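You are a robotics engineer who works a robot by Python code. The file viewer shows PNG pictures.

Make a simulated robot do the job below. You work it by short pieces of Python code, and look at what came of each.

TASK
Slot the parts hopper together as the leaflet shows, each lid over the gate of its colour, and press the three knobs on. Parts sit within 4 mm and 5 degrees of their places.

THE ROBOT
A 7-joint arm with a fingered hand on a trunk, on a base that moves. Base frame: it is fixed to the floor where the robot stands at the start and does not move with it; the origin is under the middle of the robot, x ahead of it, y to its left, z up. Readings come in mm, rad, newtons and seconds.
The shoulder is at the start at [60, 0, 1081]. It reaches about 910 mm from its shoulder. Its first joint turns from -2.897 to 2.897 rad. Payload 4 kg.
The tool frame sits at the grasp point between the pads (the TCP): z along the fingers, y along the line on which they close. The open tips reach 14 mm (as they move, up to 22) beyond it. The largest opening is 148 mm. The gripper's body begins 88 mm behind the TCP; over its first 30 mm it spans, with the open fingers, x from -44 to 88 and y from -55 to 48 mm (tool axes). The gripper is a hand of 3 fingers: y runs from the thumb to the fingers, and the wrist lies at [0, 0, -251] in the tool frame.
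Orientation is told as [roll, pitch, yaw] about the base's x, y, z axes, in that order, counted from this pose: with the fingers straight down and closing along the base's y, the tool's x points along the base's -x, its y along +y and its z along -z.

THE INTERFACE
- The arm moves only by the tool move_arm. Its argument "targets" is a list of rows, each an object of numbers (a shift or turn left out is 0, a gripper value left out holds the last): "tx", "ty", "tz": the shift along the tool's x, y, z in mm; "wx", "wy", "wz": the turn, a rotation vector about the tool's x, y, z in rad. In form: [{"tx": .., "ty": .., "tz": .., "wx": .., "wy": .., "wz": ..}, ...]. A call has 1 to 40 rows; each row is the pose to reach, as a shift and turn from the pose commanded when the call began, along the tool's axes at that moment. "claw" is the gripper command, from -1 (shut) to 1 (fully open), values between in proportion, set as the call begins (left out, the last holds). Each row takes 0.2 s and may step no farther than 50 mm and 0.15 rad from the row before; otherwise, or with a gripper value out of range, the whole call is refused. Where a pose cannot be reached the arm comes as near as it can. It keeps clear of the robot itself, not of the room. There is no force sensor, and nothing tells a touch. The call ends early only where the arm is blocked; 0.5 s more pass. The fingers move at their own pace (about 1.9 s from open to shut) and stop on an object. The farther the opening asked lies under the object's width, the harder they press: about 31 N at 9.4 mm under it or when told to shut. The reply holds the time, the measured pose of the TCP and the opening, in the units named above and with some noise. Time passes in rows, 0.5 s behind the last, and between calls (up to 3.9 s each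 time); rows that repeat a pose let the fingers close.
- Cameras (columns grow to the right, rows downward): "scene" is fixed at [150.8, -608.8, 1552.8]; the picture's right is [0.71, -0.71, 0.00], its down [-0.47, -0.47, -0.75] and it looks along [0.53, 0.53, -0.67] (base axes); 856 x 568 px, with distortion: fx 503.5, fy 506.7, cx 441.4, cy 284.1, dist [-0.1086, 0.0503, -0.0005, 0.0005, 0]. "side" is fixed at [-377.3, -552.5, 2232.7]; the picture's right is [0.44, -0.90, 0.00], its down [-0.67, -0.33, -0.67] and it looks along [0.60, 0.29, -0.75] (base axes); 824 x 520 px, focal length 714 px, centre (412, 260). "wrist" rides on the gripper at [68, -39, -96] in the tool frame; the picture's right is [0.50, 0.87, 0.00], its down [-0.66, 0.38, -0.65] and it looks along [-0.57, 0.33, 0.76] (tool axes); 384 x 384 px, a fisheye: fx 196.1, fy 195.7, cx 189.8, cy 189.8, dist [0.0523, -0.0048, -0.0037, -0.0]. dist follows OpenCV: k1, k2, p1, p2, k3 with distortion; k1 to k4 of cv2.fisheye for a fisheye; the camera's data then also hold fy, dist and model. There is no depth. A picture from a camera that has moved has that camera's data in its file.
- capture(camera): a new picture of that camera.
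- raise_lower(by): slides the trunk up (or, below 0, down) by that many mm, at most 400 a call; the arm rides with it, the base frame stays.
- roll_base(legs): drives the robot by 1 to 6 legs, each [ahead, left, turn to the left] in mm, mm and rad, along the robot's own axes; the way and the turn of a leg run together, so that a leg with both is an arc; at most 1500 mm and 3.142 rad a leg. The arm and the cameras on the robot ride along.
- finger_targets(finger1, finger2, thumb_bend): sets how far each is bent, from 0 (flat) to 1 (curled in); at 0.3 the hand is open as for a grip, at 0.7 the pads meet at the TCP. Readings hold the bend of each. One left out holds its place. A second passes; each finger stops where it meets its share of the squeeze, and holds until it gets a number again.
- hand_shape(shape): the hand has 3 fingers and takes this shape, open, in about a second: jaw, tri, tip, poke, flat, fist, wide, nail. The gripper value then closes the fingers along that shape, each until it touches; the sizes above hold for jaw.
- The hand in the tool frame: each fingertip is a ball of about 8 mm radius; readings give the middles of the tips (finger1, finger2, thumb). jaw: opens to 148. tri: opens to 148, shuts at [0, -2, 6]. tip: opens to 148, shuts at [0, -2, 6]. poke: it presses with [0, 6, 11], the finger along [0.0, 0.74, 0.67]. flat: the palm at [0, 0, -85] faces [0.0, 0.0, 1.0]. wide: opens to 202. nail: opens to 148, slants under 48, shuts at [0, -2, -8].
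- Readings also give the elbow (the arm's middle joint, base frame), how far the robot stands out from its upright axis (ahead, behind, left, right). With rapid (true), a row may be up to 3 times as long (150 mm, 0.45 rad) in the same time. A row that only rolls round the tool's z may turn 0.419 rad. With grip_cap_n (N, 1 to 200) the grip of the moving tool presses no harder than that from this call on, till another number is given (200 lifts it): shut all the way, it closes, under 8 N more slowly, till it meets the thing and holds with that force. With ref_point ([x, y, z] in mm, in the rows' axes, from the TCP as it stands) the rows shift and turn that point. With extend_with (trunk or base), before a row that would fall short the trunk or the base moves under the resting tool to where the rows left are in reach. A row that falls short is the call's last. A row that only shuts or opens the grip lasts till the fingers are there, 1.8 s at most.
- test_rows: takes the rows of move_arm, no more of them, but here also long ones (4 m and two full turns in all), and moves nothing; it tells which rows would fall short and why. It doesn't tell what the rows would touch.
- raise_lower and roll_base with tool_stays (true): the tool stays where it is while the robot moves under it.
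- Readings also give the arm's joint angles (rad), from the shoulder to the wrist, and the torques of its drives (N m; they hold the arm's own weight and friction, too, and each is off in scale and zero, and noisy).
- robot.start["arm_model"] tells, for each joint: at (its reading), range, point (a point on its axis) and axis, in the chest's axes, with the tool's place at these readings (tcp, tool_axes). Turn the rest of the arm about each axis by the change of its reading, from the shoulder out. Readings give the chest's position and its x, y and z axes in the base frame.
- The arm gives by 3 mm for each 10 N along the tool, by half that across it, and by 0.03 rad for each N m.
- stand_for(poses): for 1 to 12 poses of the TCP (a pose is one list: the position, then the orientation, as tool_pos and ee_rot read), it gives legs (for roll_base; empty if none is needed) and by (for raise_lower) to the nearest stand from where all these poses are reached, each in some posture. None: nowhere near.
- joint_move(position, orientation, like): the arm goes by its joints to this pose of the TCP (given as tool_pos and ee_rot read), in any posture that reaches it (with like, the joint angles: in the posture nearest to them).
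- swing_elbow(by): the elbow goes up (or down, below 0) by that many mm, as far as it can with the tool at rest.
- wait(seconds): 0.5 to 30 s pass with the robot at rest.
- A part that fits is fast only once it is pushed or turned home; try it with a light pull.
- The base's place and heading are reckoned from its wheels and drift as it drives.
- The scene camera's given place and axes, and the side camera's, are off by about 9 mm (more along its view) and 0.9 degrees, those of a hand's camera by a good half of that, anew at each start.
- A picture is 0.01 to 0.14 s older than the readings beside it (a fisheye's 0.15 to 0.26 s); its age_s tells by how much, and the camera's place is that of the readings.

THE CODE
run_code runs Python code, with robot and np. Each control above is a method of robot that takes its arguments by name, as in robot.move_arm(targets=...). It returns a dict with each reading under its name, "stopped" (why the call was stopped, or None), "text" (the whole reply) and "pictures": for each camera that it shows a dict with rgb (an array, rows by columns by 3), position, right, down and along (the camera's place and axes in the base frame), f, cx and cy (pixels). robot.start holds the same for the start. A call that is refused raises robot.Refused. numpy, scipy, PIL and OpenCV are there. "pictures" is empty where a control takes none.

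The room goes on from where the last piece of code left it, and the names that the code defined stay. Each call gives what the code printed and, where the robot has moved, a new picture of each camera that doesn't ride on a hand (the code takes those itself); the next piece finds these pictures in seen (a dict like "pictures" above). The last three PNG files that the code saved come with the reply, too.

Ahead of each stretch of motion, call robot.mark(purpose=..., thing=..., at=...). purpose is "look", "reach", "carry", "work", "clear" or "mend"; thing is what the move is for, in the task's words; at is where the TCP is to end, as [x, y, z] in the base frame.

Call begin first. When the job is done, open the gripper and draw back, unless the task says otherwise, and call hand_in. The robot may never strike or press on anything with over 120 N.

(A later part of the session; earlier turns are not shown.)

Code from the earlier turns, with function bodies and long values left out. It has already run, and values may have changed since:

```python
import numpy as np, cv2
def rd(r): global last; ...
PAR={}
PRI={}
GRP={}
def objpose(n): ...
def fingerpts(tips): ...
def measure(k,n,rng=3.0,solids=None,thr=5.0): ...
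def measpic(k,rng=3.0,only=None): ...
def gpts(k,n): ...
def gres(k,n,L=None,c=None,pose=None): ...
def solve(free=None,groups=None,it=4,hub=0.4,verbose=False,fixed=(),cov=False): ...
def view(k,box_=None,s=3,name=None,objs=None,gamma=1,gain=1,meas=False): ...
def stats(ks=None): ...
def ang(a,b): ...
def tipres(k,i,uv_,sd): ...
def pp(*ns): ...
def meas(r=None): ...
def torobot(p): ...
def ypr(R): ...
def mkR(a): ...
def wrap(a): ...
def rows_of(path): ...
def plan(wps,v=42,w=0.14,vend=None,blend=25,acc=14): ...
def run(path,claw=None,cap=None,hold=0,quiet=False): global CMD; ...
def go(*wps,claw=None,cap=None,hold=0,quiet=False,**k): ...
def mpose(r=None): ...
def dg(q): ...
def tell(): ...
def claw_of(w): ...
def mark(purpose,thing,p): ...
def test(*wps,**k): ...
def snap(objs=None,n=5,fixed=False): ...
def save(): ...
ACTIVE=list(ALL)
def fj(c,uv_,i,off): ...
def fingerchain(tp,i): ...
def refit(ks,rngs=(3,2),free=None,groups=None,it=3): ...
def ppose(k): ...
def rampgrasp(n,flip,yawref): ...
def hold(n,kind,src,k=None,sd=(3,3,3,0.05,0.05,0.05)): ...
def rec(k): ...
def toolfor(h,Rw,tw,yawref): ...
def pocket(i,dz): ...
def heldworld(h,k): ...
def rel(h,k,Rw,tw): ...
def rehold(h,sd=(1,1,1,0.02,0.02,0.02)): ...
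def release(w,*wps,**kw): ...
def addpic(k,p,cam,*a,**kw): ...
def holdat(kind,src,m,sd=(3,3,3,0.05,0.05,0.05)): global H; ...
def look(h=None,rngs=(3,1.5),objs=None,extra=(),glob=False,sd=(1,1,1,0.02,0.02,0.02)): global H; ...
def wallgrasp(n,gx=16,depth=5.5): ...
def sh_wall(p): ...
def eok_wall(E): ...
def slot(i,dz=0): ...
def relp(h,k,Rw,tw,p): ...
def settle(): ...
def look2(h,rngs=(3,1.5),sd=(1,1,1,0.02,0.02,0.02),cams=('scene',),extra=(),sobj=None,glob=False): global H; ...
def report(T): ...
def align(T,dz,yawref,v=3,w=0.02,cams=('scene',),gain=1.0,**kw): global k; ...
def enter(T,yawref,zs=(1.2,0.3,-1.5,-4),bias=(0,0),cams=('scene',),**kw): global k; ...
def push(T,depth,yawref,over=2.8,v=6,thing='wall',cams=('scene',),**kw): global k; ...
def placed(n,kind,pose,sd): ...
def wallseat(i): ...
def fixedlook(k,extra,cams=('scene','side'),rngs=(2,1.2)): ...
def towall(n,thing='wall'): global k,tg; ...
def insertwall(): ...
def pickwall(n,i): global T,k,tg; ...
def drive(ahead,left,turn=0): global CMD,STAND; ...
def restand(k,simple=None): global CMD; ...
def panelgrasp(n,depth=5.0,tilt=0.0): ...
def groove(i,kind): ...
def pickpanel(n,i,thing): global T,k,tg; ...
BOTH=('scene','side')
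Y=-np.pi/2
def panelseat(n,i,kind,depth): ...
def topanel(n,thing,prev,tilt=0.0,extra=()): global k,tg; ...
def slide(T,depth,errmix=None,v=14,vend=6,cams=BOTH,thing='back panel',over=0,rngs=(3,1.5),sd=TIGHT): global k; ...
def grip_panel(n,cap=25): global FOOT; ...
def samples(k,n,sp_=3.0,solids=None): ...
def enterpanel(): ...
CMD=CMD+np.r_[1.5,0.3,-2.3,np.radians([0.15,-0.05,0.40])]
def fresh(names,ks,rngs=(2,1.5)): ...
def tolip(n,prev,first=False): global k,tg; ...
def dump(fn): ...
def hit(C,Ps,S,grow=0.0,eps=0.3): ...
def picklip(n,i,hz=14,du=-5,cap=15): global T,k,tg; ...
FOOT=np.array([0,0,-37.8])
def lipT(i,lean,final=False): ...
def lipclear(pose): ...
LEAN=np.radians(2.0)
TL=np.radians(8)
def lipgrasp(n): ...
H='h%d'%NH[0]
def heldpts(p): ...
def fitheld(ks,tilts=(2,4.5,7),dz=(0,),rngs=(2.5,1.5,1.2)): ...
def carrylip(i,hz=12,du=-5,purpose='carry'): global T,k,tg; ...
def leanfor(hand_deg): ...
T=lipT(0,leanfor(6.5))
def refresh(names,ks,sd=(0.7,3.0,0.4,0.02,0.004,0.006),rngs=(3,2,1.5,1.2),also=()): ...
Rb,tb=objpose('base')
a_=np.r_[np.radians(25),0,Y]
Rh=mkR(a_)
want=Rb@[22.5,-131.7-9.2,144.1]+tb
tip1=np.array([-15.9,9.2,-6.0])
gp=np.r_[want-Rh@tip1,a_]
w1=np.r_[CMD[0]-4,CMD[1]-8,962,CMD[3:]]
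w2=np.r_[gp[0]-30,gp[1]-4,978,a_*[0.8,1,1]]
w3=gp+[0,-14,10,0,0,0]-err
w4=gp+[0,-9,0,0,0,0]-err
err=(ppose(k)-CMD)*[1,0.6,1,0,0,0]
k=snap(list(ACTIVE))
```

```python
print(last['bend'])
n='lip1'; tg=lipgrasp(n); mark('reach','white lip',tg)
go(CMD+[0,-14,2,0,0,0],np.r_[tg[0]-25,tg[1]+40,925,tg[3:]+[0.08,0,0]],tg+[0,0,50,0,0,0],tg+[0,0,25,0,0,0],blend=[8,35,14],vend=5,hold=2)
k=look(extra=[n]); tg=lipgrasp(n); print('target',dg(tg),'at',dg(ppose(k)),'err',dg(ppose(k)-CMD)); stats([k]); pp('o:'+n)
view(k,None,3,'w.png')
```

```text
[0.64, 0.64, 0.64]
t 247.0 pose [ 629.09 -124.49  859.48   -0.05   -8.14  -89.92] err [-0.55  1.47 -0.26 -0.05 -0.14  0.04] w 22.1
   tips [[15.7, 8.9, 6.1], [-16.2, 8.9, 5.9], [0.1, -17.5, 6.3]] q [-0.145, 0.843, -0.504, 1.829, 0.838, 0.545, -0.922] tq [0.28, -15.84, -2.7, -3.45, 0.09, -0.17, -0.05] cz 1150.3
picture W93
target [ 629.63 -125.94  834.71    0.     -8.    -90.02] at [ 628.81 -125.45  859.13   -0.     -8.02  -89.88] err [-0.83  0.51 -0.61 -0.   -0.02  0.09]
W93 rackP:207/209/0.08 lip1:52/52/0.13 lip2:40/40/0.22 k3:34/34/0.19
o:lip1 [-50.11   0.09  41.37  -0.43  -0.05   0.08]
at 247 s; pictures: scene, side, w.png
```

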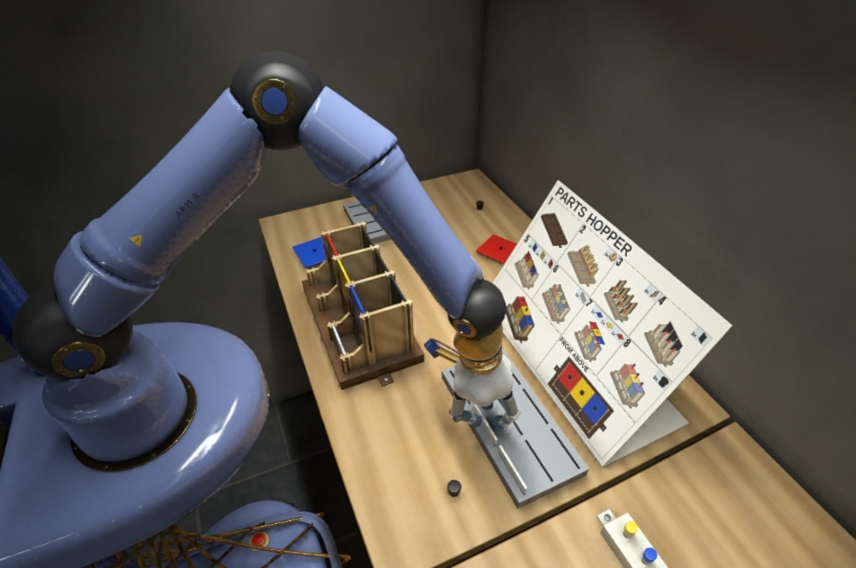

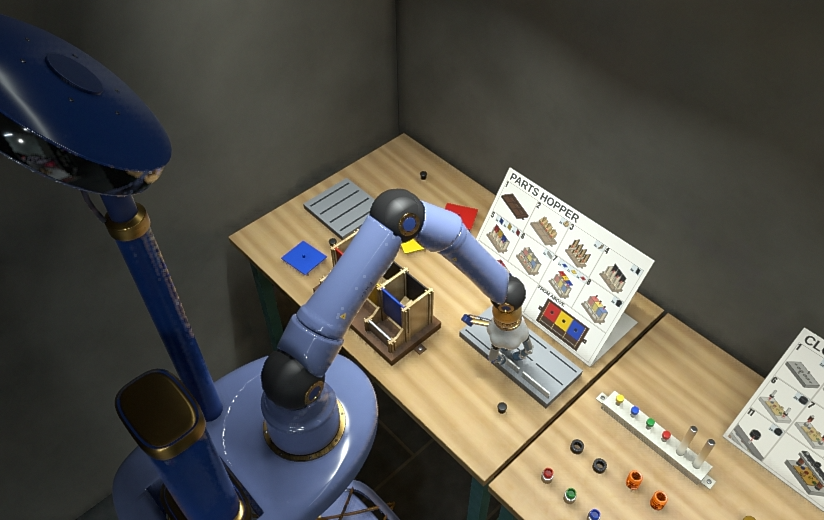

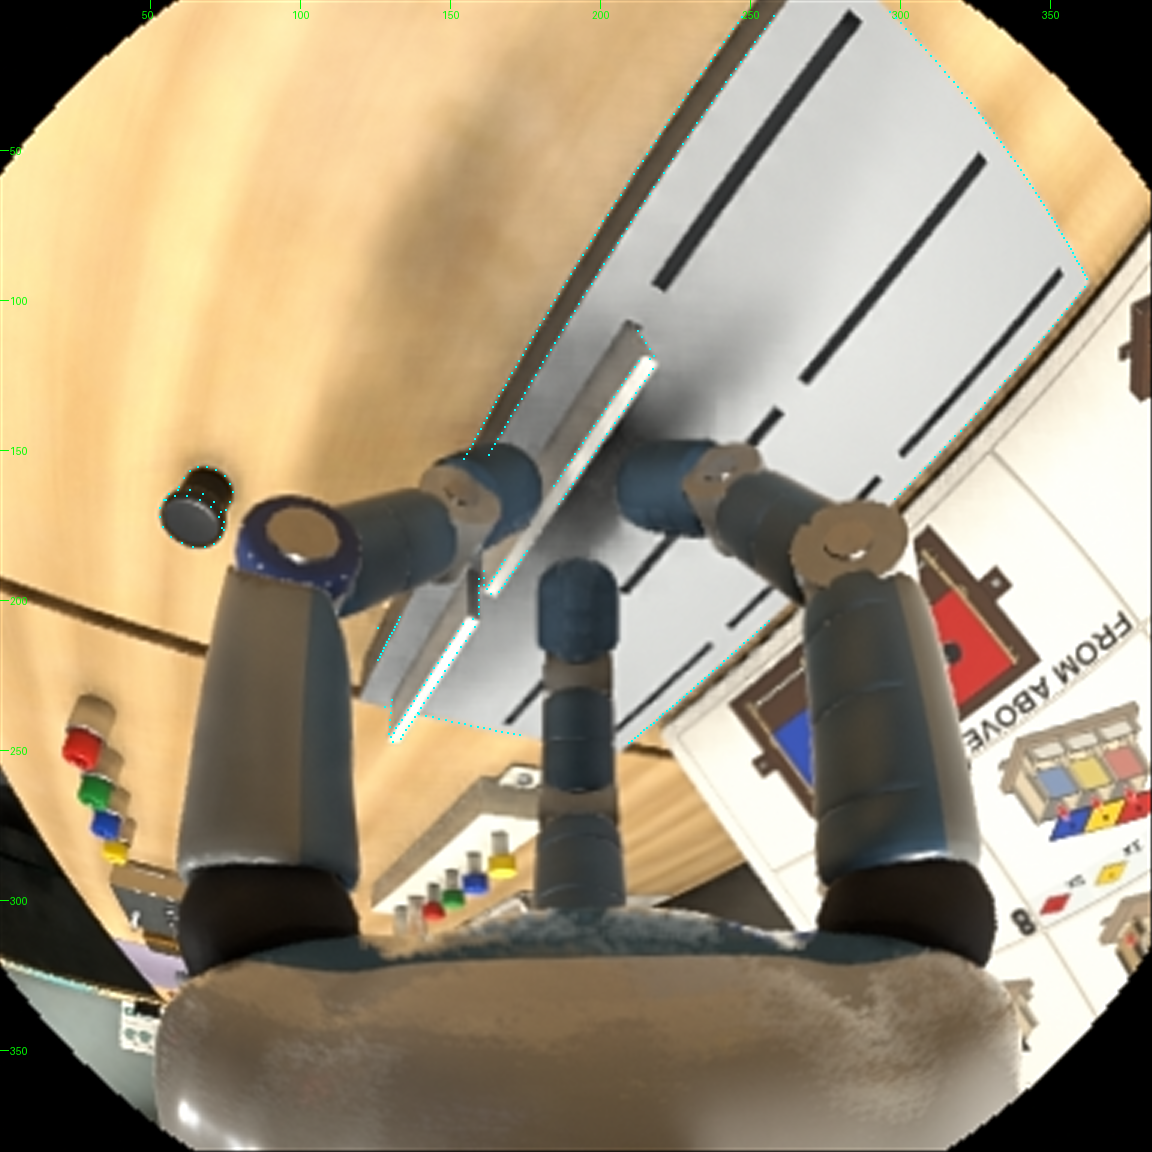

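```python
def lipgrasp(n): return panelgrasp(n,depth=1.8,tilt=TL)
def fitheld(ks,tilts=(2,4.5,7),dz=(-1,1.5),rngs=(2.5,1.5,1.2)):
    p0=PAR['o:'+H].copy(); out=[]
    for tl in tilts:
      for z in dz:
        m=np.array([0,0,z,0,np.radians(tl),np.pi/2]); m[1]=-5.2+(z+4.5)*np.tan(m[4]); PAR['o:'+H]=m.copy(); PRI['o:'+H]=(m.copy(),np.array([1.5,1.5,2,0.03,0.1,0.03]))
        for r_ in rngs:
            for kk in ks: measpic(kk,r_,only=[H])
            solve(['o:'+H],[g for g in GRP if g[0] in ks and g[1]==H],it=2)
        sc=sum(np.exp(-0.5*(np.asarray(gres(*g))/0.3)**2).sum() for g in GRP if g[0] in ks and g[1]==H)
        out.append((sc,PAR['o:'+H].copy())); print(round(sc,1),dg(PAR['o:'+H]))
    m=max(out,key=lambda a:a[0])[1]; PAR['o:'+H]=m.copy(); PRI['o:'+H]=(m.copy(),np.array([1.5,1.5,2,0.03,0.1,0.03]))
    for kk in ks: measpic(kk,1.2,only=[H])
    solve(['o:'+H],[g for g in GRP if g[0] in ks and g[1]==H],it=2)
def picklip(n,i):
    global tg,FOOT
    tg=lipgrasp(n); grip_panel(n,cap=15)
    PAR['o:'+H][:]=[-0.3,-4.9,0,0,np.radians(4.3),np.pi/2]
    carrylip(i,hz=9,du=-3)
picklip('lip1',1)
ks=[k,'S'+k[1:],'D'+k[1:]]
view(k,(130,70,300,260),6,'w.png',gamma=0.8)
print(np.asarray(gres(k,H))[:8])
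```

```text
off by reading [ 0.79  0.45  2.87 -0.05 -0.14  0.1 ]
t 249.4 pose [ 630.4  -125.71  836.88   -0.05   -8.25  -89.92] err [ 0.27  0.53  0.98 -0.05 -0.27  0.16] w 8.9
   tips [[6.1, 3.8, 7.1], [-6.9, 4.5, 5.9], [-0.2, -17.5, 5.8]] q [-0.11, 0.887, -0.459, 1.817, 0.867, 0.503, -0.949] tq [0.12, -13.61, -3.15, -2.81, -0.12, -0.31, -0.01] cz 1150.3
t 253.5 pose [457.3  210.74 903.86   0.11  -6.48 -90.05] err [-0.79  1.49 -0.72  0.08 -0.14  0.09] w 8.3
   tips [[5.3, 2.1, 6.6], [-7.1, 1.7, 5.3], [-0.3, -12.4, 4.1]] q [-1.223, 0.571, -0.63, 2.227, 0.658, 0.426, 0.08] tq [0.49, -11.84, -2.21, -3.19, 0.03, -0.19, -0.04] cz 1149.9
picture W94
W94 base:171/173/0.20 rackP:11/12/0.07 lip2:4/4/0.22 k3:29/29/0.31 R2:28/28/0.12 R1:11/12/0.23 A0:142/157/0.30 A1:80/87/0.18 A2:300/318/0.21 A3:218/219/0.10 B2:19/19/0.49 B1:15/19/0.42 B0:11/12/0.41 G0:7/7/0.27 G2:82/82/0.21 G1:39/40/0.26 L0:22/22/0.21 h81:74/78/0.11
S94 A1:127/138/0.25 A2:90/99/0.22 h81:20/21/0.21
D94 A1:96/96/0.19 A2:35/36/0.17 h81:13/14/0.18
foot vs place [-5.49  0.63  7.95  0.51  1.65  0.  ] err [-2.05  1.61 -0.15  0.03 -0.02  0.18] in hand [ 0.99 -4.67 -1.14  0.48  5.97 89.83]
[ 0.68 -0.89 -0.53 -0.4   1.13 -0.19  0.2   0.23]
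at 253 s; pictures: scene, side, w.png
```

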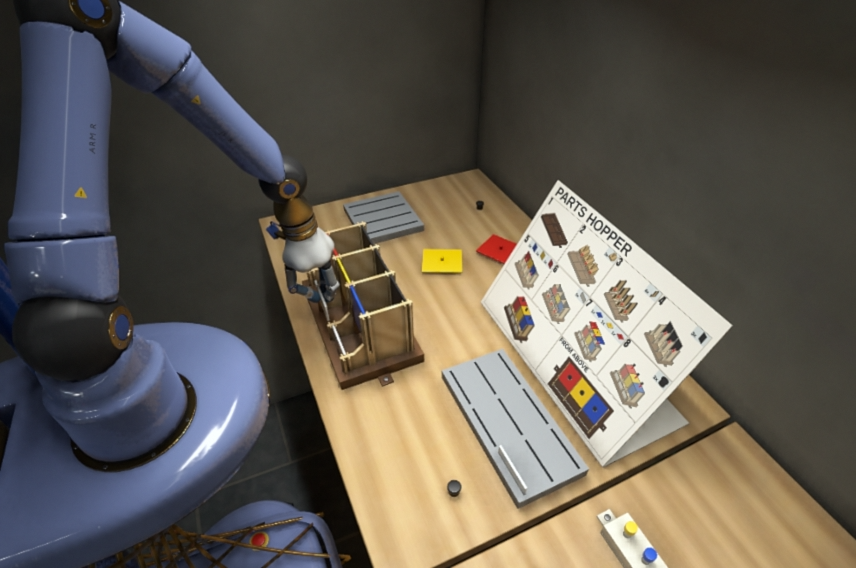

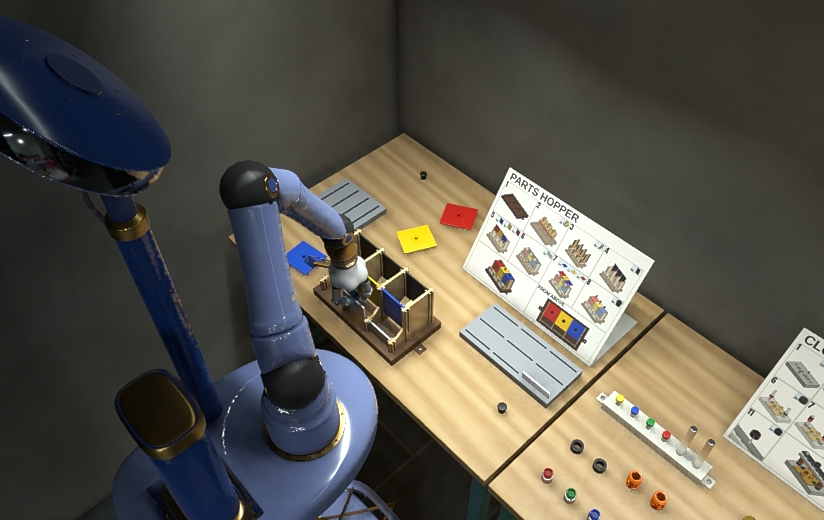

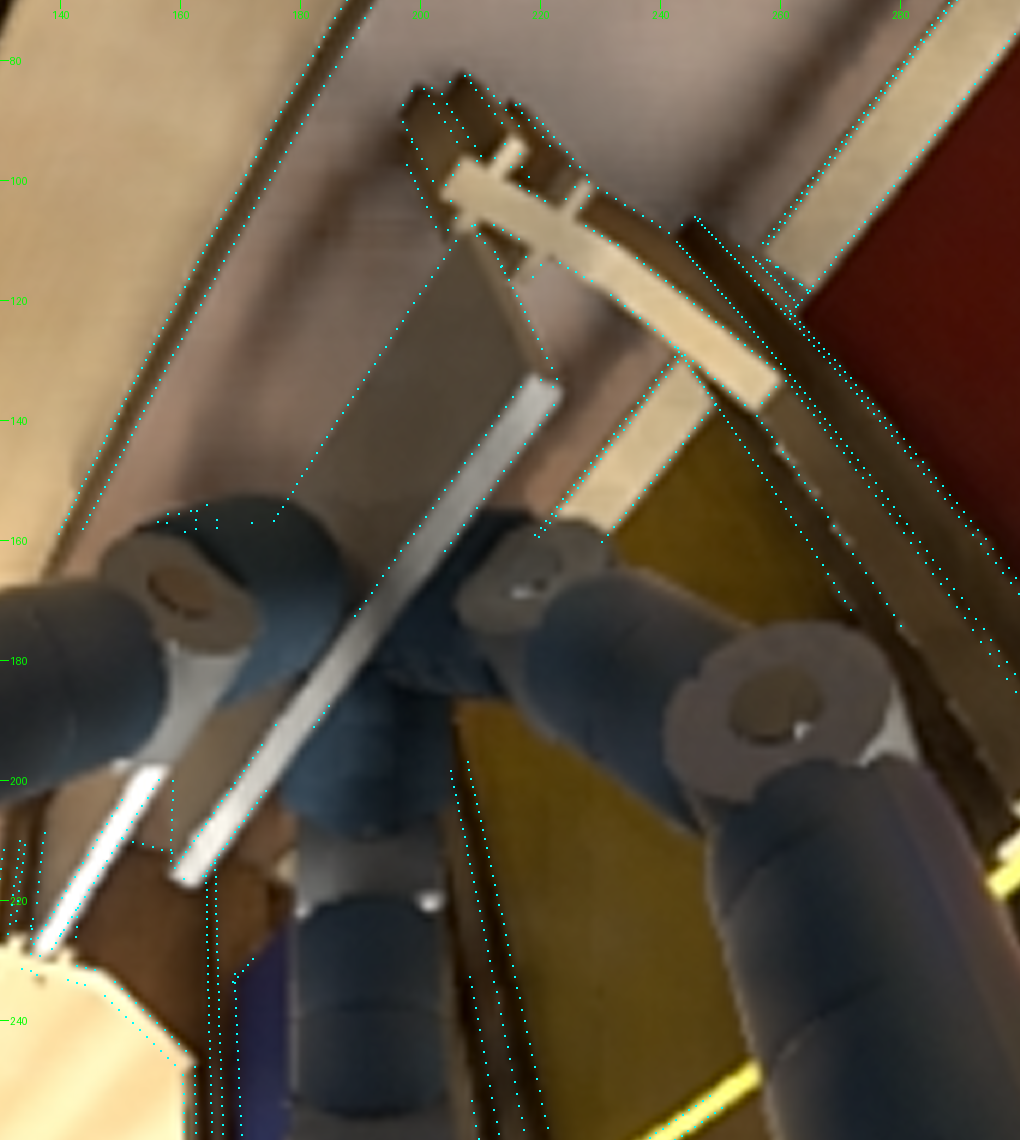

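```python
def enterlip(i,hand=7.3):
    global T,ks
    ks=[k,'S'+k[1:],'D'+k[1:]]; fresh(['A%d'%i,'A%d'%(i+1)],ks,rngs=(1.5,1.2))
    T=lipT(i,leanfor(hand)); report(T)
    e=align(T,2.3,Y,cams=BOTH,v=6,w=0.03,rngs=(2,1.2))
    if abs(e[1])>1.2 or abs(e[0])>1.8: e=align(T,1.8,Y,cams=BOTH,rngs=(2,1.2))
    return enter(T,Y,zs=(1.6,0.6,-1.2,-4),cams=BOTH,rngs=(2,1.2))
e=enterlip(1)
view(k,(130,70,300,260),6,'w.png',gamma=0.8)
```

```text
foot vs place [-5.47  0.57  7.73  0.66  1.    0.17] err [-2.01  1.6  -0.19  0.04  0.    0.19] in hand [ 1.02 -4.6  -1.33  0.63  6.03 89.89]
picture W95
foot vs place [ 0.51 -0.32  2.17  0.08 -0.    0.06] err [-1.34  1.05 -0.67  0.24 -0.05  0.31] in hand [ 0.85 -4.77 -0.93  0.5   6.08 89.82]
picture W96
tq [0.18, -12.14, -2.48, -3.11, -0.05, -0.19, -0.03]
foot vs place [ 0.37 -0.02 -3.81 -0.74 -0.08 -0.22] err [-1.16  1.72 -0.1   0.33 -0.07  0.35] in hand [ 1.05 -4.6  -1.34 -0.34  6.02 89.59]
at 256 s; pictures: scene, side, w.png
```

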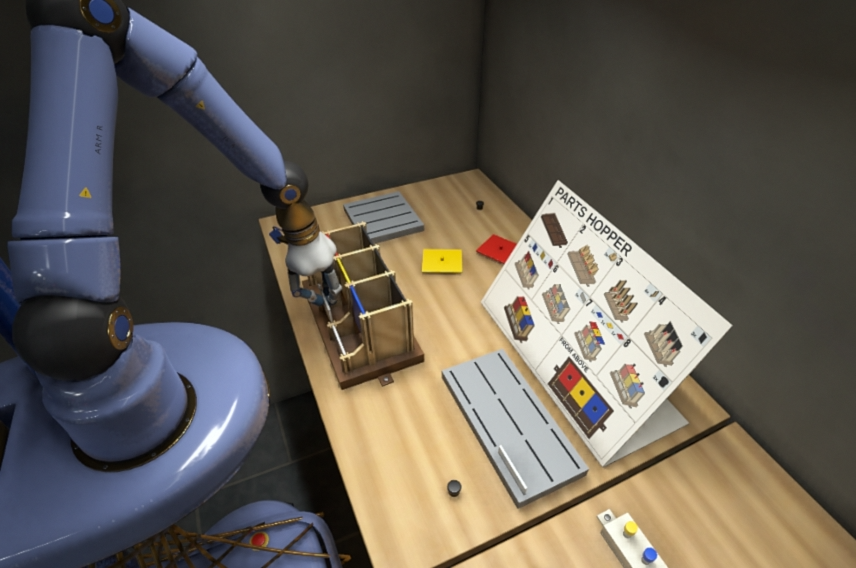

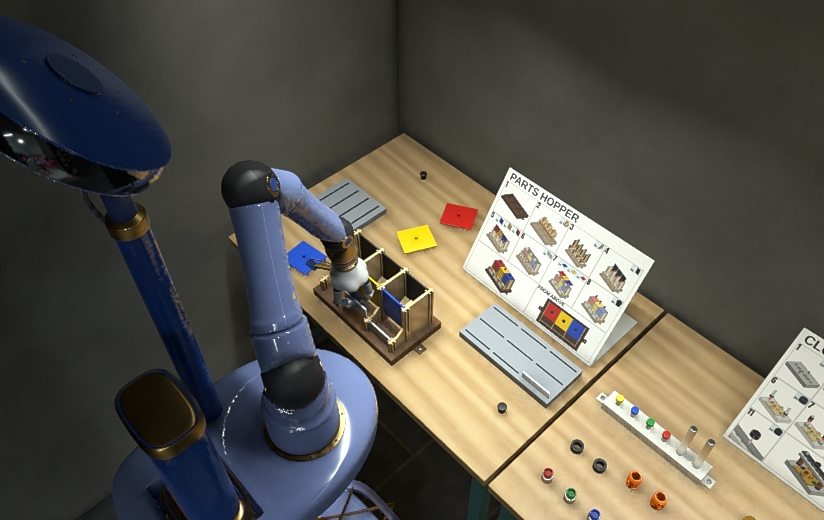

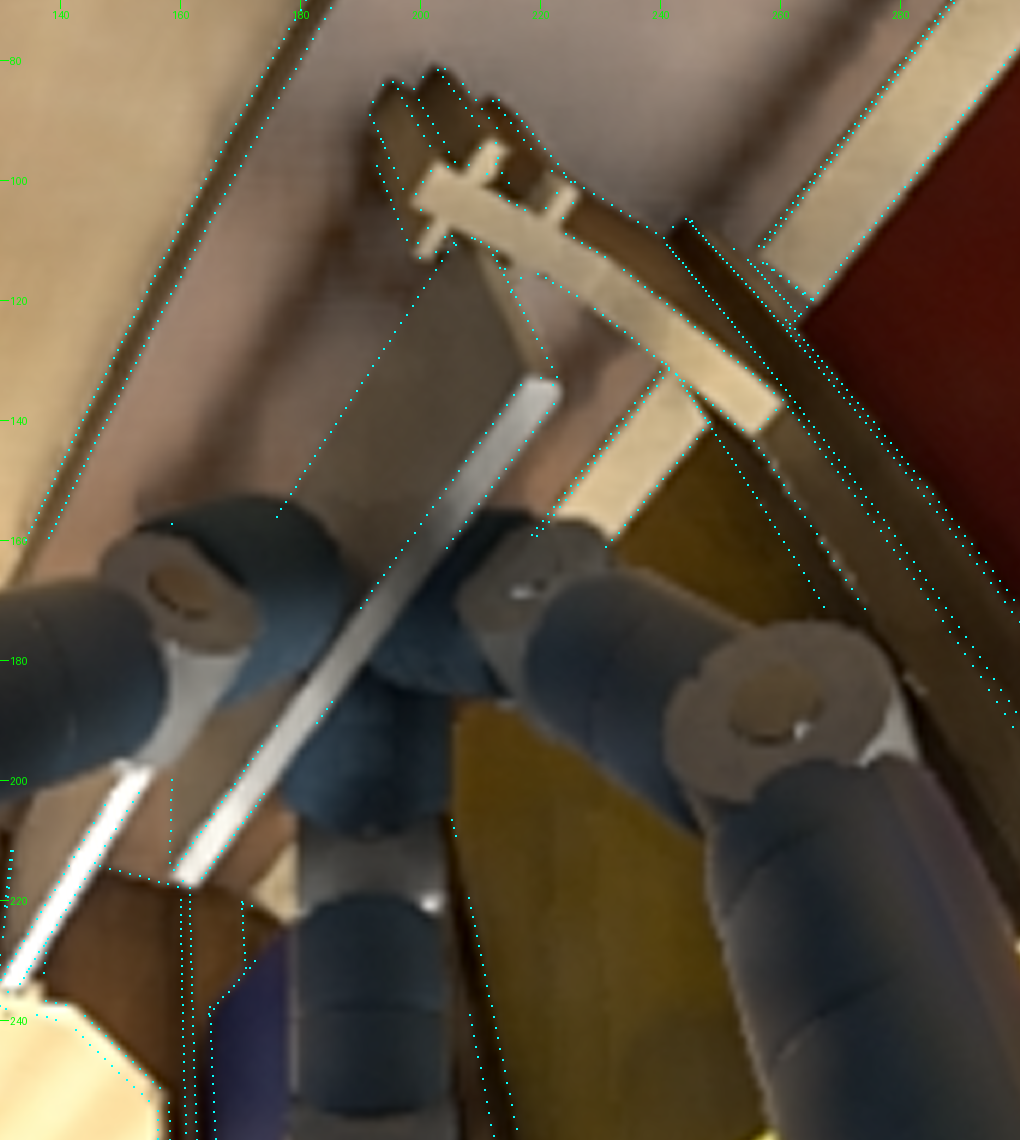

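```python
PAR['o:'+H][3]=np.radians(0.25)
T=lipT(1,leanfor(7.3),True)
e=slide(T,38.2,lambda e:e*[.8,.85,1,.7,.7,.7],v=10,vend=2.5,over=0.8,thing='white lip',rngs=(2,1.2))
print(lipclear(ppose(k)),dg(ppose(k)),last['bend'],last['fingertips'])
if e[2]<-36:
    mark('clear','white lip',CMD)
    r=rd(robot.finger_targets(finger1=0.668,finger2=0.668,thumb_bend=0.625)); tell(); print(last['bend'])
    panelseat('L1',1,'lip',37.8); k=look(extra=['L1']); stats([k]); pp('o:L1')
view(k,None,3,'w.png',gamma=0.8)
```

```text
picture W97
tq [0.01, -12.2, -1.71, -2.15, 0.04, -0.1, -0.04]
foot vs place [  0.51  -0.34 -38.29  -0.26  -0.14   0.01] err [ 0.37  1.08  0.29  0.01 -0.19  0.01] in hand [ 0.83 -4.55 -0.98  0.21  6.02 89.85]
top vs place [  0.41  -0.17 -38.29  -0.26  -0.14   0.01]
4.536522998462658 [462.73 210.36 858.24  -0.45  -7.48 -90.03] [0.71, 0.71, 0.65] [[5.3, 2.1, 6.6], [-7.1, 1.7, 5.3], [-0.3, -12.4, 4.1]]
t 258.3 pose [463.19 211.54 858.66  -0.37  -7.39 -90.19] err [ 0.82  2.26  0.71  0.09 -0.1  -0.15] w 17.5
   tips [[13.3, 6.8, 6.1], [-12.8, 7.0, 6.3], [0.2, -23.6, 6.3]] q [-1.093, 0.679, -0.469, 2.208, 0.754, 0.29, 0.0] tq [0.05, -12.91, -2.14, -2.57, -0.02, -0.15, 0.0] cz 1149.9
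[0.66, 0.66, 0.62]
picture W98
W98 base:167/170/0.23 rackP:4/4/0.12 k3:22/22/0.24 R2:47/47/0.17 R1:11/11/0.22 A0:104/120/0.46 A1:112/116/0.22 A2:281/308/0.22 A3:132/136/0.15 B1:19/19/0.97 G0:5/5/0.23 G2:50/50/0.59 G1:12/15/0.39 L0:48/49/0.22 L1:81/84/0.08
o:L1 [-59.89  -0.43  60.69   0.01  -0.01   0.15]
at 258 s; pictures: scene, side, w.png
```

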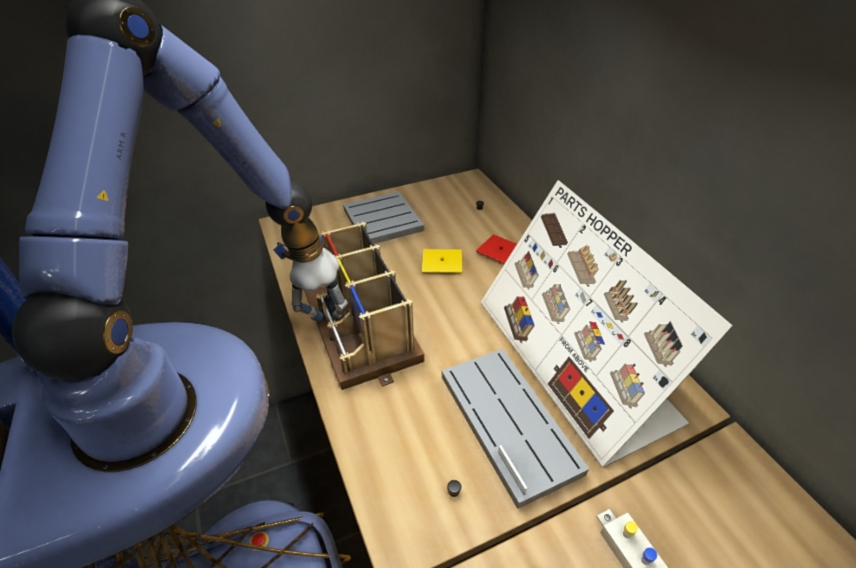

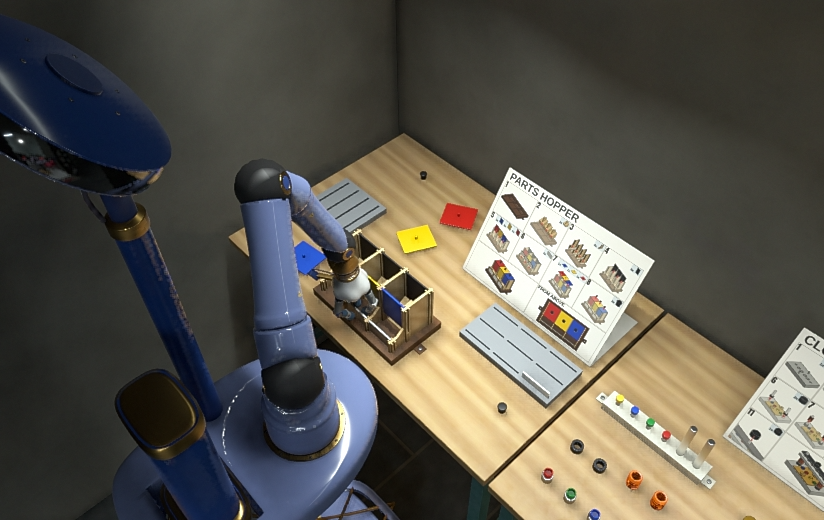

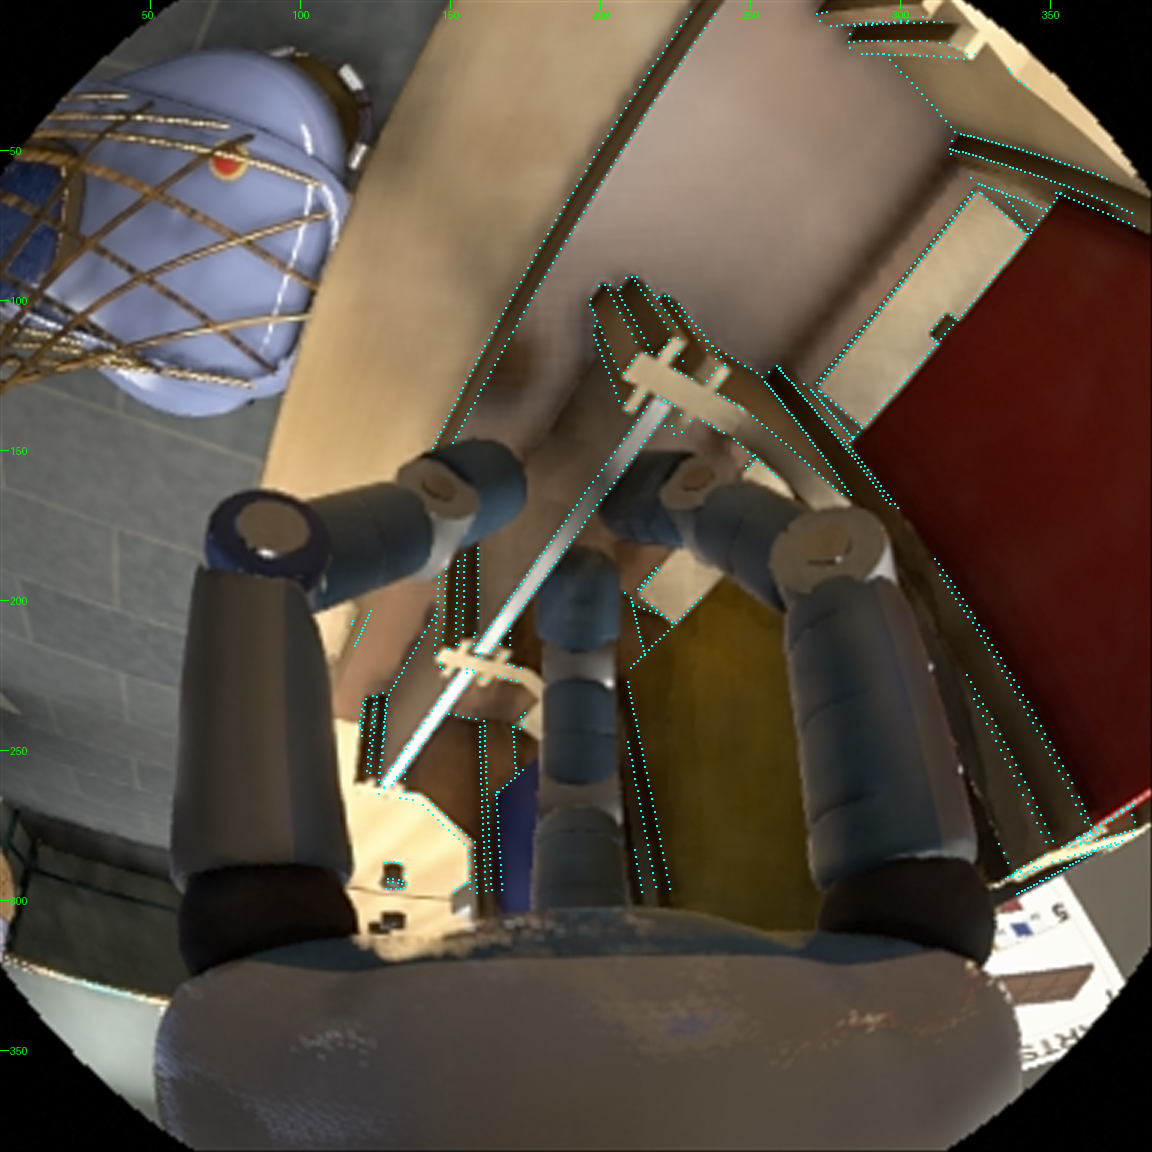

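```python
def liftout():
    mark('clear','white lip',CMD+[-12,0,60,0,0,0])
    run([CMD+[0,0,5,0,0,0],CMD+[-1,0,18,0,0,0],CMD+[-7,0,38,0,0,0],CMD+[-12,0,60,0,0,0]])
    assert last['fingertips'][2][1]<-20,'hand closed again'
liftout()
n='lip2'; tg=lipgrasp(n); mark('reach','white lip',tg)
go(np.r_[CMD[0]-4,CMD[1]-8,985,CMD[3:]],np.r_[tg[0]-45,-20,985,tg[3:]],tg+[0,0,60,0,0,0],tg+[0,0,25,0,0,0],claw=claw_of(21.5),blend=[25,50,18],vend=5,hold=2)
k=look(extra=[n]); tg=lipgrasp(n); print('target',dg(tg),'at',dg(ppose(k)),'err',dg(ppose(k)-CMD)); stats([k]); pp('o:'+n)
view(k,None,3,'w.png')
```

```text
t 259.6 pose [450.41 212.34 916.66  -0.25  -7.45 -90.14] err [ 0.04  3.05 -1.29  0.21 -0.16 -0.1 ] w 17.8
   tips [[13.3, 6.8, 6.1], [-13.1, 8.1, 5.1], [0.2, -23.6, 6.3]] q [-1.314, 0.543, -0.703, 2.253, 0.635, 0.433, 0.12] tq [-0.26, -10.5, -2.65, -3.5, -0.11, -0.06, 0.03] cz 1150.1
t 263.5 pose [ 628.35 -212.48  861.08   -0.32   -8.08  -90.19] err [-1.24  3.49  0.74 -0.32 -0.08 -0.22] w 21.3
   tips [[15.6, 9.6, 6.3], [-16.6, 9.0, 6.0], [-0.3, -18.4, 6.2]] q [0.038, 0.901, -0.52, 1.705, 0.819, 0.628, -1.04] tq [0.17, -16.14, -3.08, -4.1, 0.05, -0.11, -0.01] cz 1150.1
picture W99
target [ 629.4  -215.86  835.32    0.     -8.    -90.21] at [ 628.37 -213.68  859.83   -0.3    -7.94  -90.05] err [-1.21  2.29 -0.51 -0.3   0.06 -0.08]
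W99 rackP:160/162/0.12 lip2:53/53/0.09 k3:32/32/0.19
o:lip2 [-50.18 -89.82  41.35  -0.35  -0.33  -0.11]
at 264 s; pictures: scene, side, w.png
```

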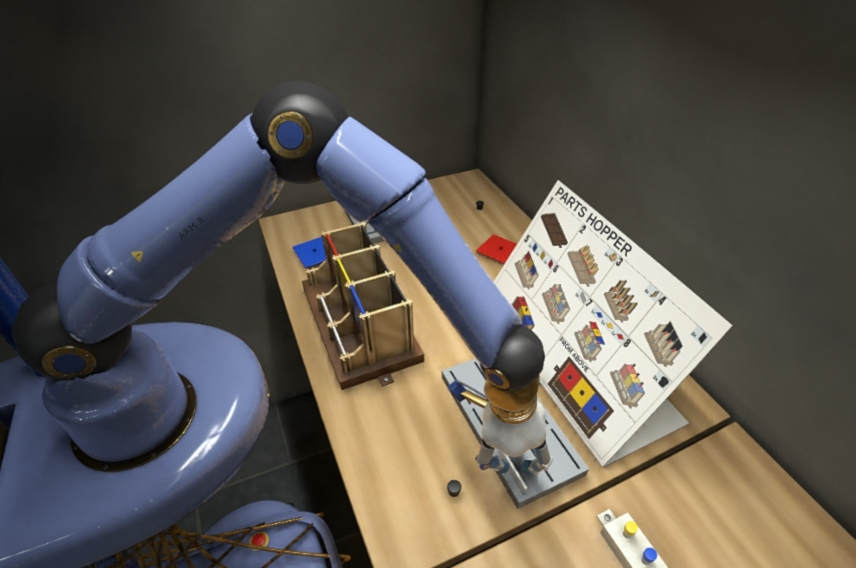

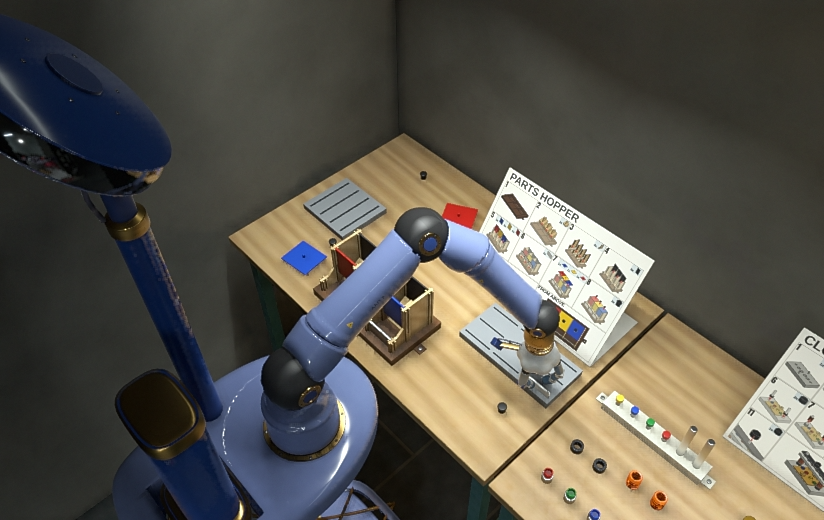

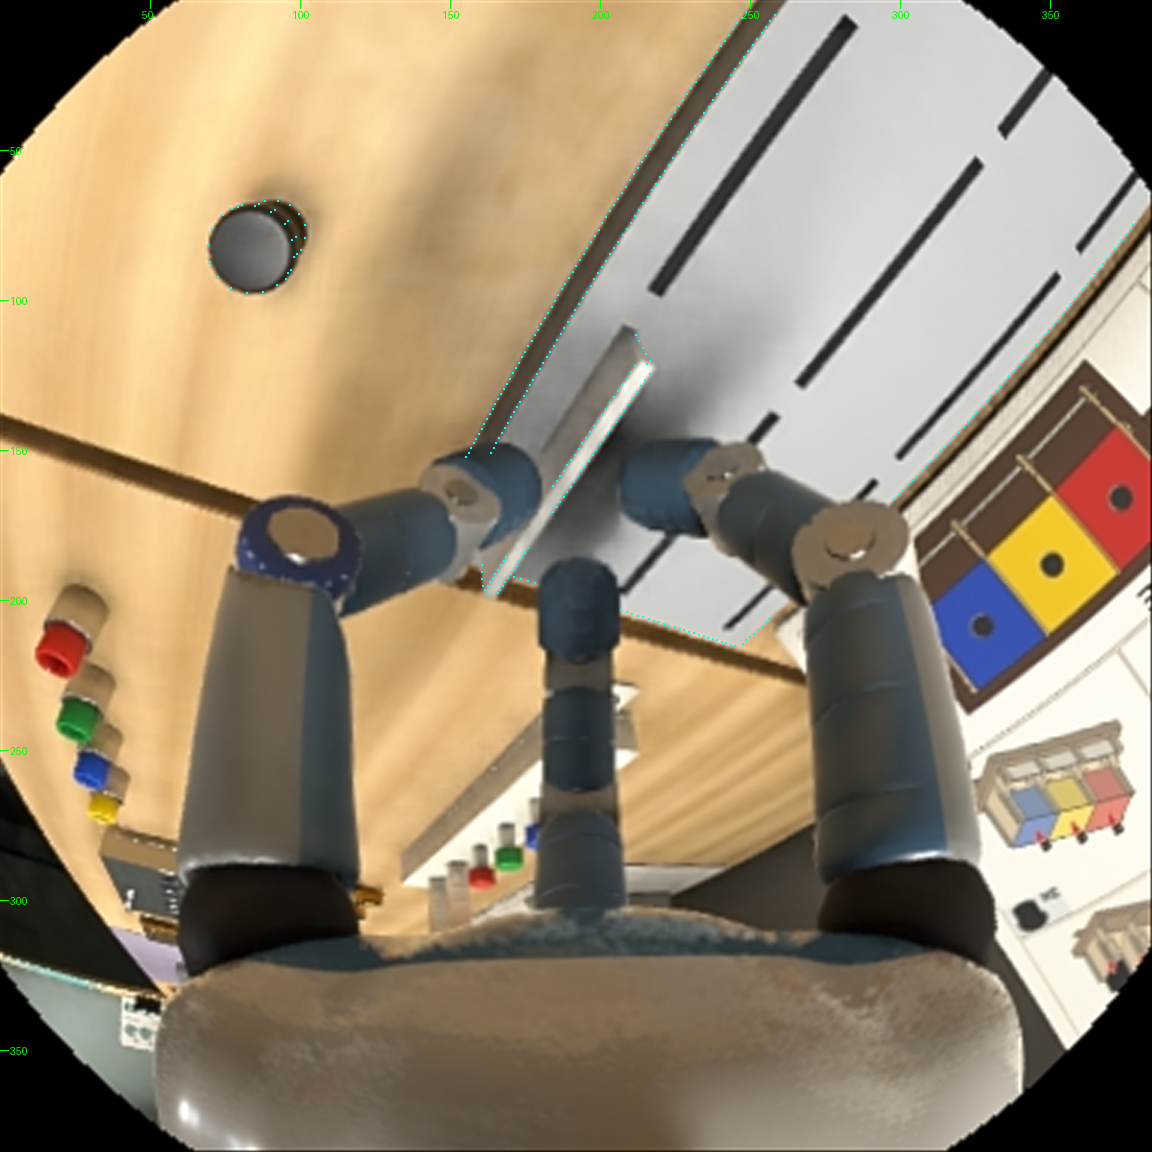

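```python
def carrylip(i,hz=12,du=-5,purpose='carry'):
    global k,T,tg
    T=lipT(i,LEAN); tg=toolfor(H,*T,Y); mark(purpose,'white lip',tg+[0,0,FOOT[2],0,0,0])
    up=CMD+[0,0,45,0,0,0]; a=np.r_[CMD[0]-55,min(CMD[1]+130,5),992,CMD[3:]]; b=np.r_[tg[0]-12,tg[1]-25,1003,tg[3:]]
    wps=[up,a,b,tg+[-14,0,50,0,0,0],tg+[du,0,hz,0,0,0]]
    p1=plan(wps,blend=[14,45,30,18],vend=5)
    run(np.r_[[CMD+[0,0,5,0,0,0]],p1],hold=2)
    k=look2(H,(3,1.5),sd=(1.5,1.5,2,0.03,0.1,0.03),cams=BOTH,extra=['A%d'%i,'A%d'%(i+1)]); stats([k,'S'+k[1:],'D'+k[1:]]); T=lipT(i,LEAN); report(T)
def picklip(n,i):
    global tg,FOOT
    tg=lipgrasp(n); grip_panel(n,cap=15)
    PAR['o:'+H][:]=[0,-4.8,-0.7,0,np.radians(5.2),np.pi/2]
    carrylip(i,hz=9,du=-1.5)
picklip('lip2',2)
view(k,(130,70,300,260),6,'w.png',gamma=0.8)
```

```text
off by reading [ 0.81 -0.19  1.86  0.28 -0.03  0.15]
t 266.1 pose [ 630.12 -216.09  836.88    0.16   -7.74  -90.11] err [-0.01  1.15  1.15  0.01  0.29  0.04] w 11.2
   tips [[4.5, 3.0, 5.1], [-5.0, 4.0, 5.5], [-0.1, -17.1, 4.7]] q [0.058, 0.962, -0.508, 1.677, 0.873, 0.616, -1.086] tq [-0.28, -14.77, -2.9, -4.33, 0.24, -0.58, 0.0] cz 1151.7
t 270.6 pose [459.61 296.22 905.16  -0.15  -7.45 -90.26] err [ 0.01  0.71 -0.06 -0.17 -0.21 -0.06] w 10.3
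   tips [[5.9, 1.7, 4.7], [-4.7, 0.9, 3.7], [-0.8, -12.5, 4.2]] q [-1.37, 0.691, -0.649, 2.014, 0.609, 0.539, 0.33] tq [0.61, -13.47, -2.85, -3.48, 0.05, -0.22, -0.06] cz 1151.4
picture W100
W100 base:192/194/0.26 rackW:53/53/0.20 lidB:67/67/0.32 lidY:23/23/0.22 lidR:15/15/0.10 k1:36/36/0.25 R2:13/13/0.13 A0:72/77/0.39 A1:151/156/0.23 A2:57/75/0.30 A3:494/508/0.20 B2:17/17/0.31 B1:17/17/1.00 G0:6/6/0.47 G2:40/40/0.23 G1:5/6/0.25 L0:3/3/0.03 L1:22/22/0.22 h86:73/76/0.12
S100 A2:121/131/0.22 A3:89/99/0.32 h86:20/20/0.15
D100 A2:96/96/0.19 A3:38/38/0.20 h86:14/14/0.18
foot vs place [-2.01  0.78  8.54 -0.35 -0.81 -0.13] err [-0.63  0.48 -0.86 -0.32 -0.1  -0.18] in hand [-0.57 -5.38 -0.41 -0.05  4.48 90.04]
at 271 s; pictures: scene, side, w.png
```

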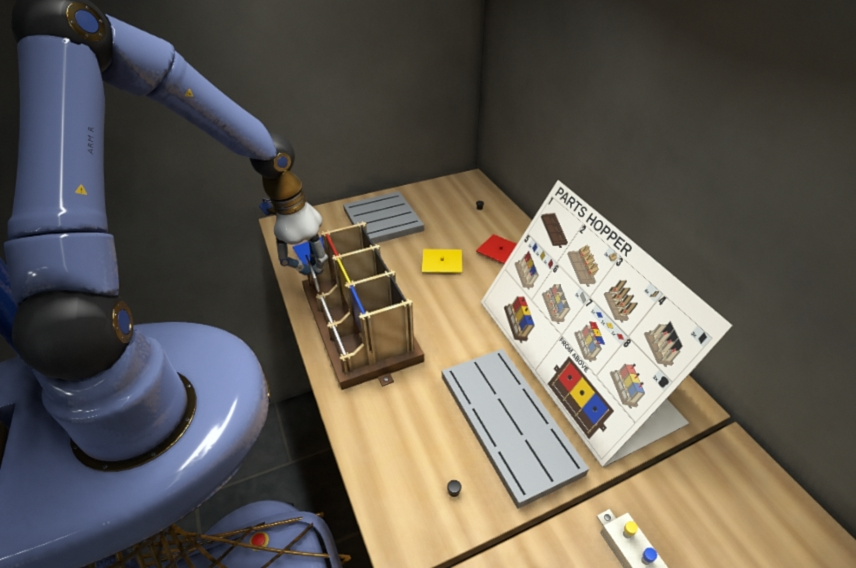

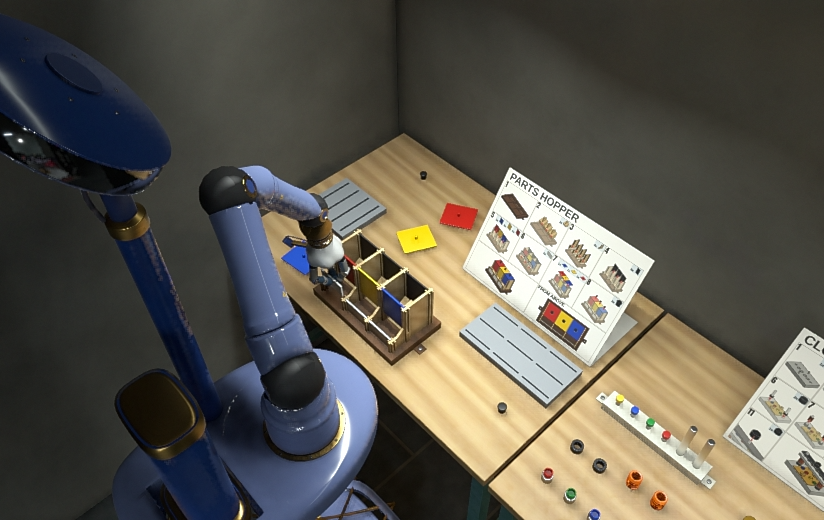

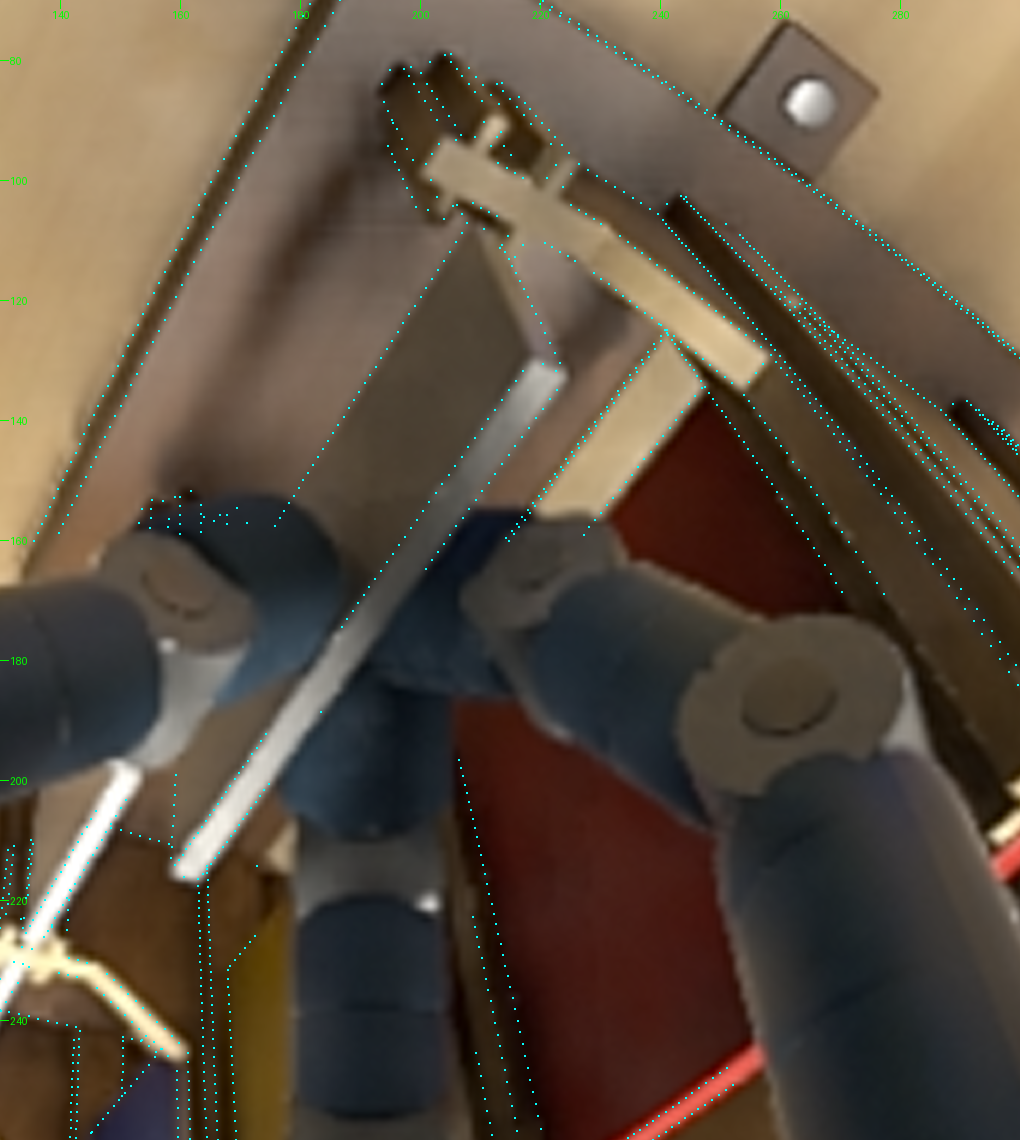

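```python
e=enterlip(2,hand=7.0)
view(k,(130,70,300,260),6,'w.png',gamma=0.8)
```

```text
foot vs place [-2.01  0.66  8.73 -0.2  -0.28  0.09] err [-0.55 -0.11 -0.9  -0.2  -0.08 -0.13] in hand [-0.64 -5.46 -0.2  -0.02  4.45 90.04]
picture W101
foot vs place [ 0.34  0.48  2.79 -0.01  0.13  0.  ] err [-0.27  0.37 -0.36 -0.04  0.05 -0.08] in hand [-0.64 -5.45 -0.24 -0.19  4.45 89.99]
picture W102
tq [0.19, -13.92, -2.97, -3.31, -0.01, -0.12, -0.01]
foot vs place [-0.42 -0.03 -4.81 -0.55 -0.48  0.04] err [-0.91  0.86 -0.85 -0.08  0.19 -0.07] in hand [-0.5  -5.36 -0.62 -0.69  3.83 90.05]
at 273 s; pictures: scene, side, w.png
```

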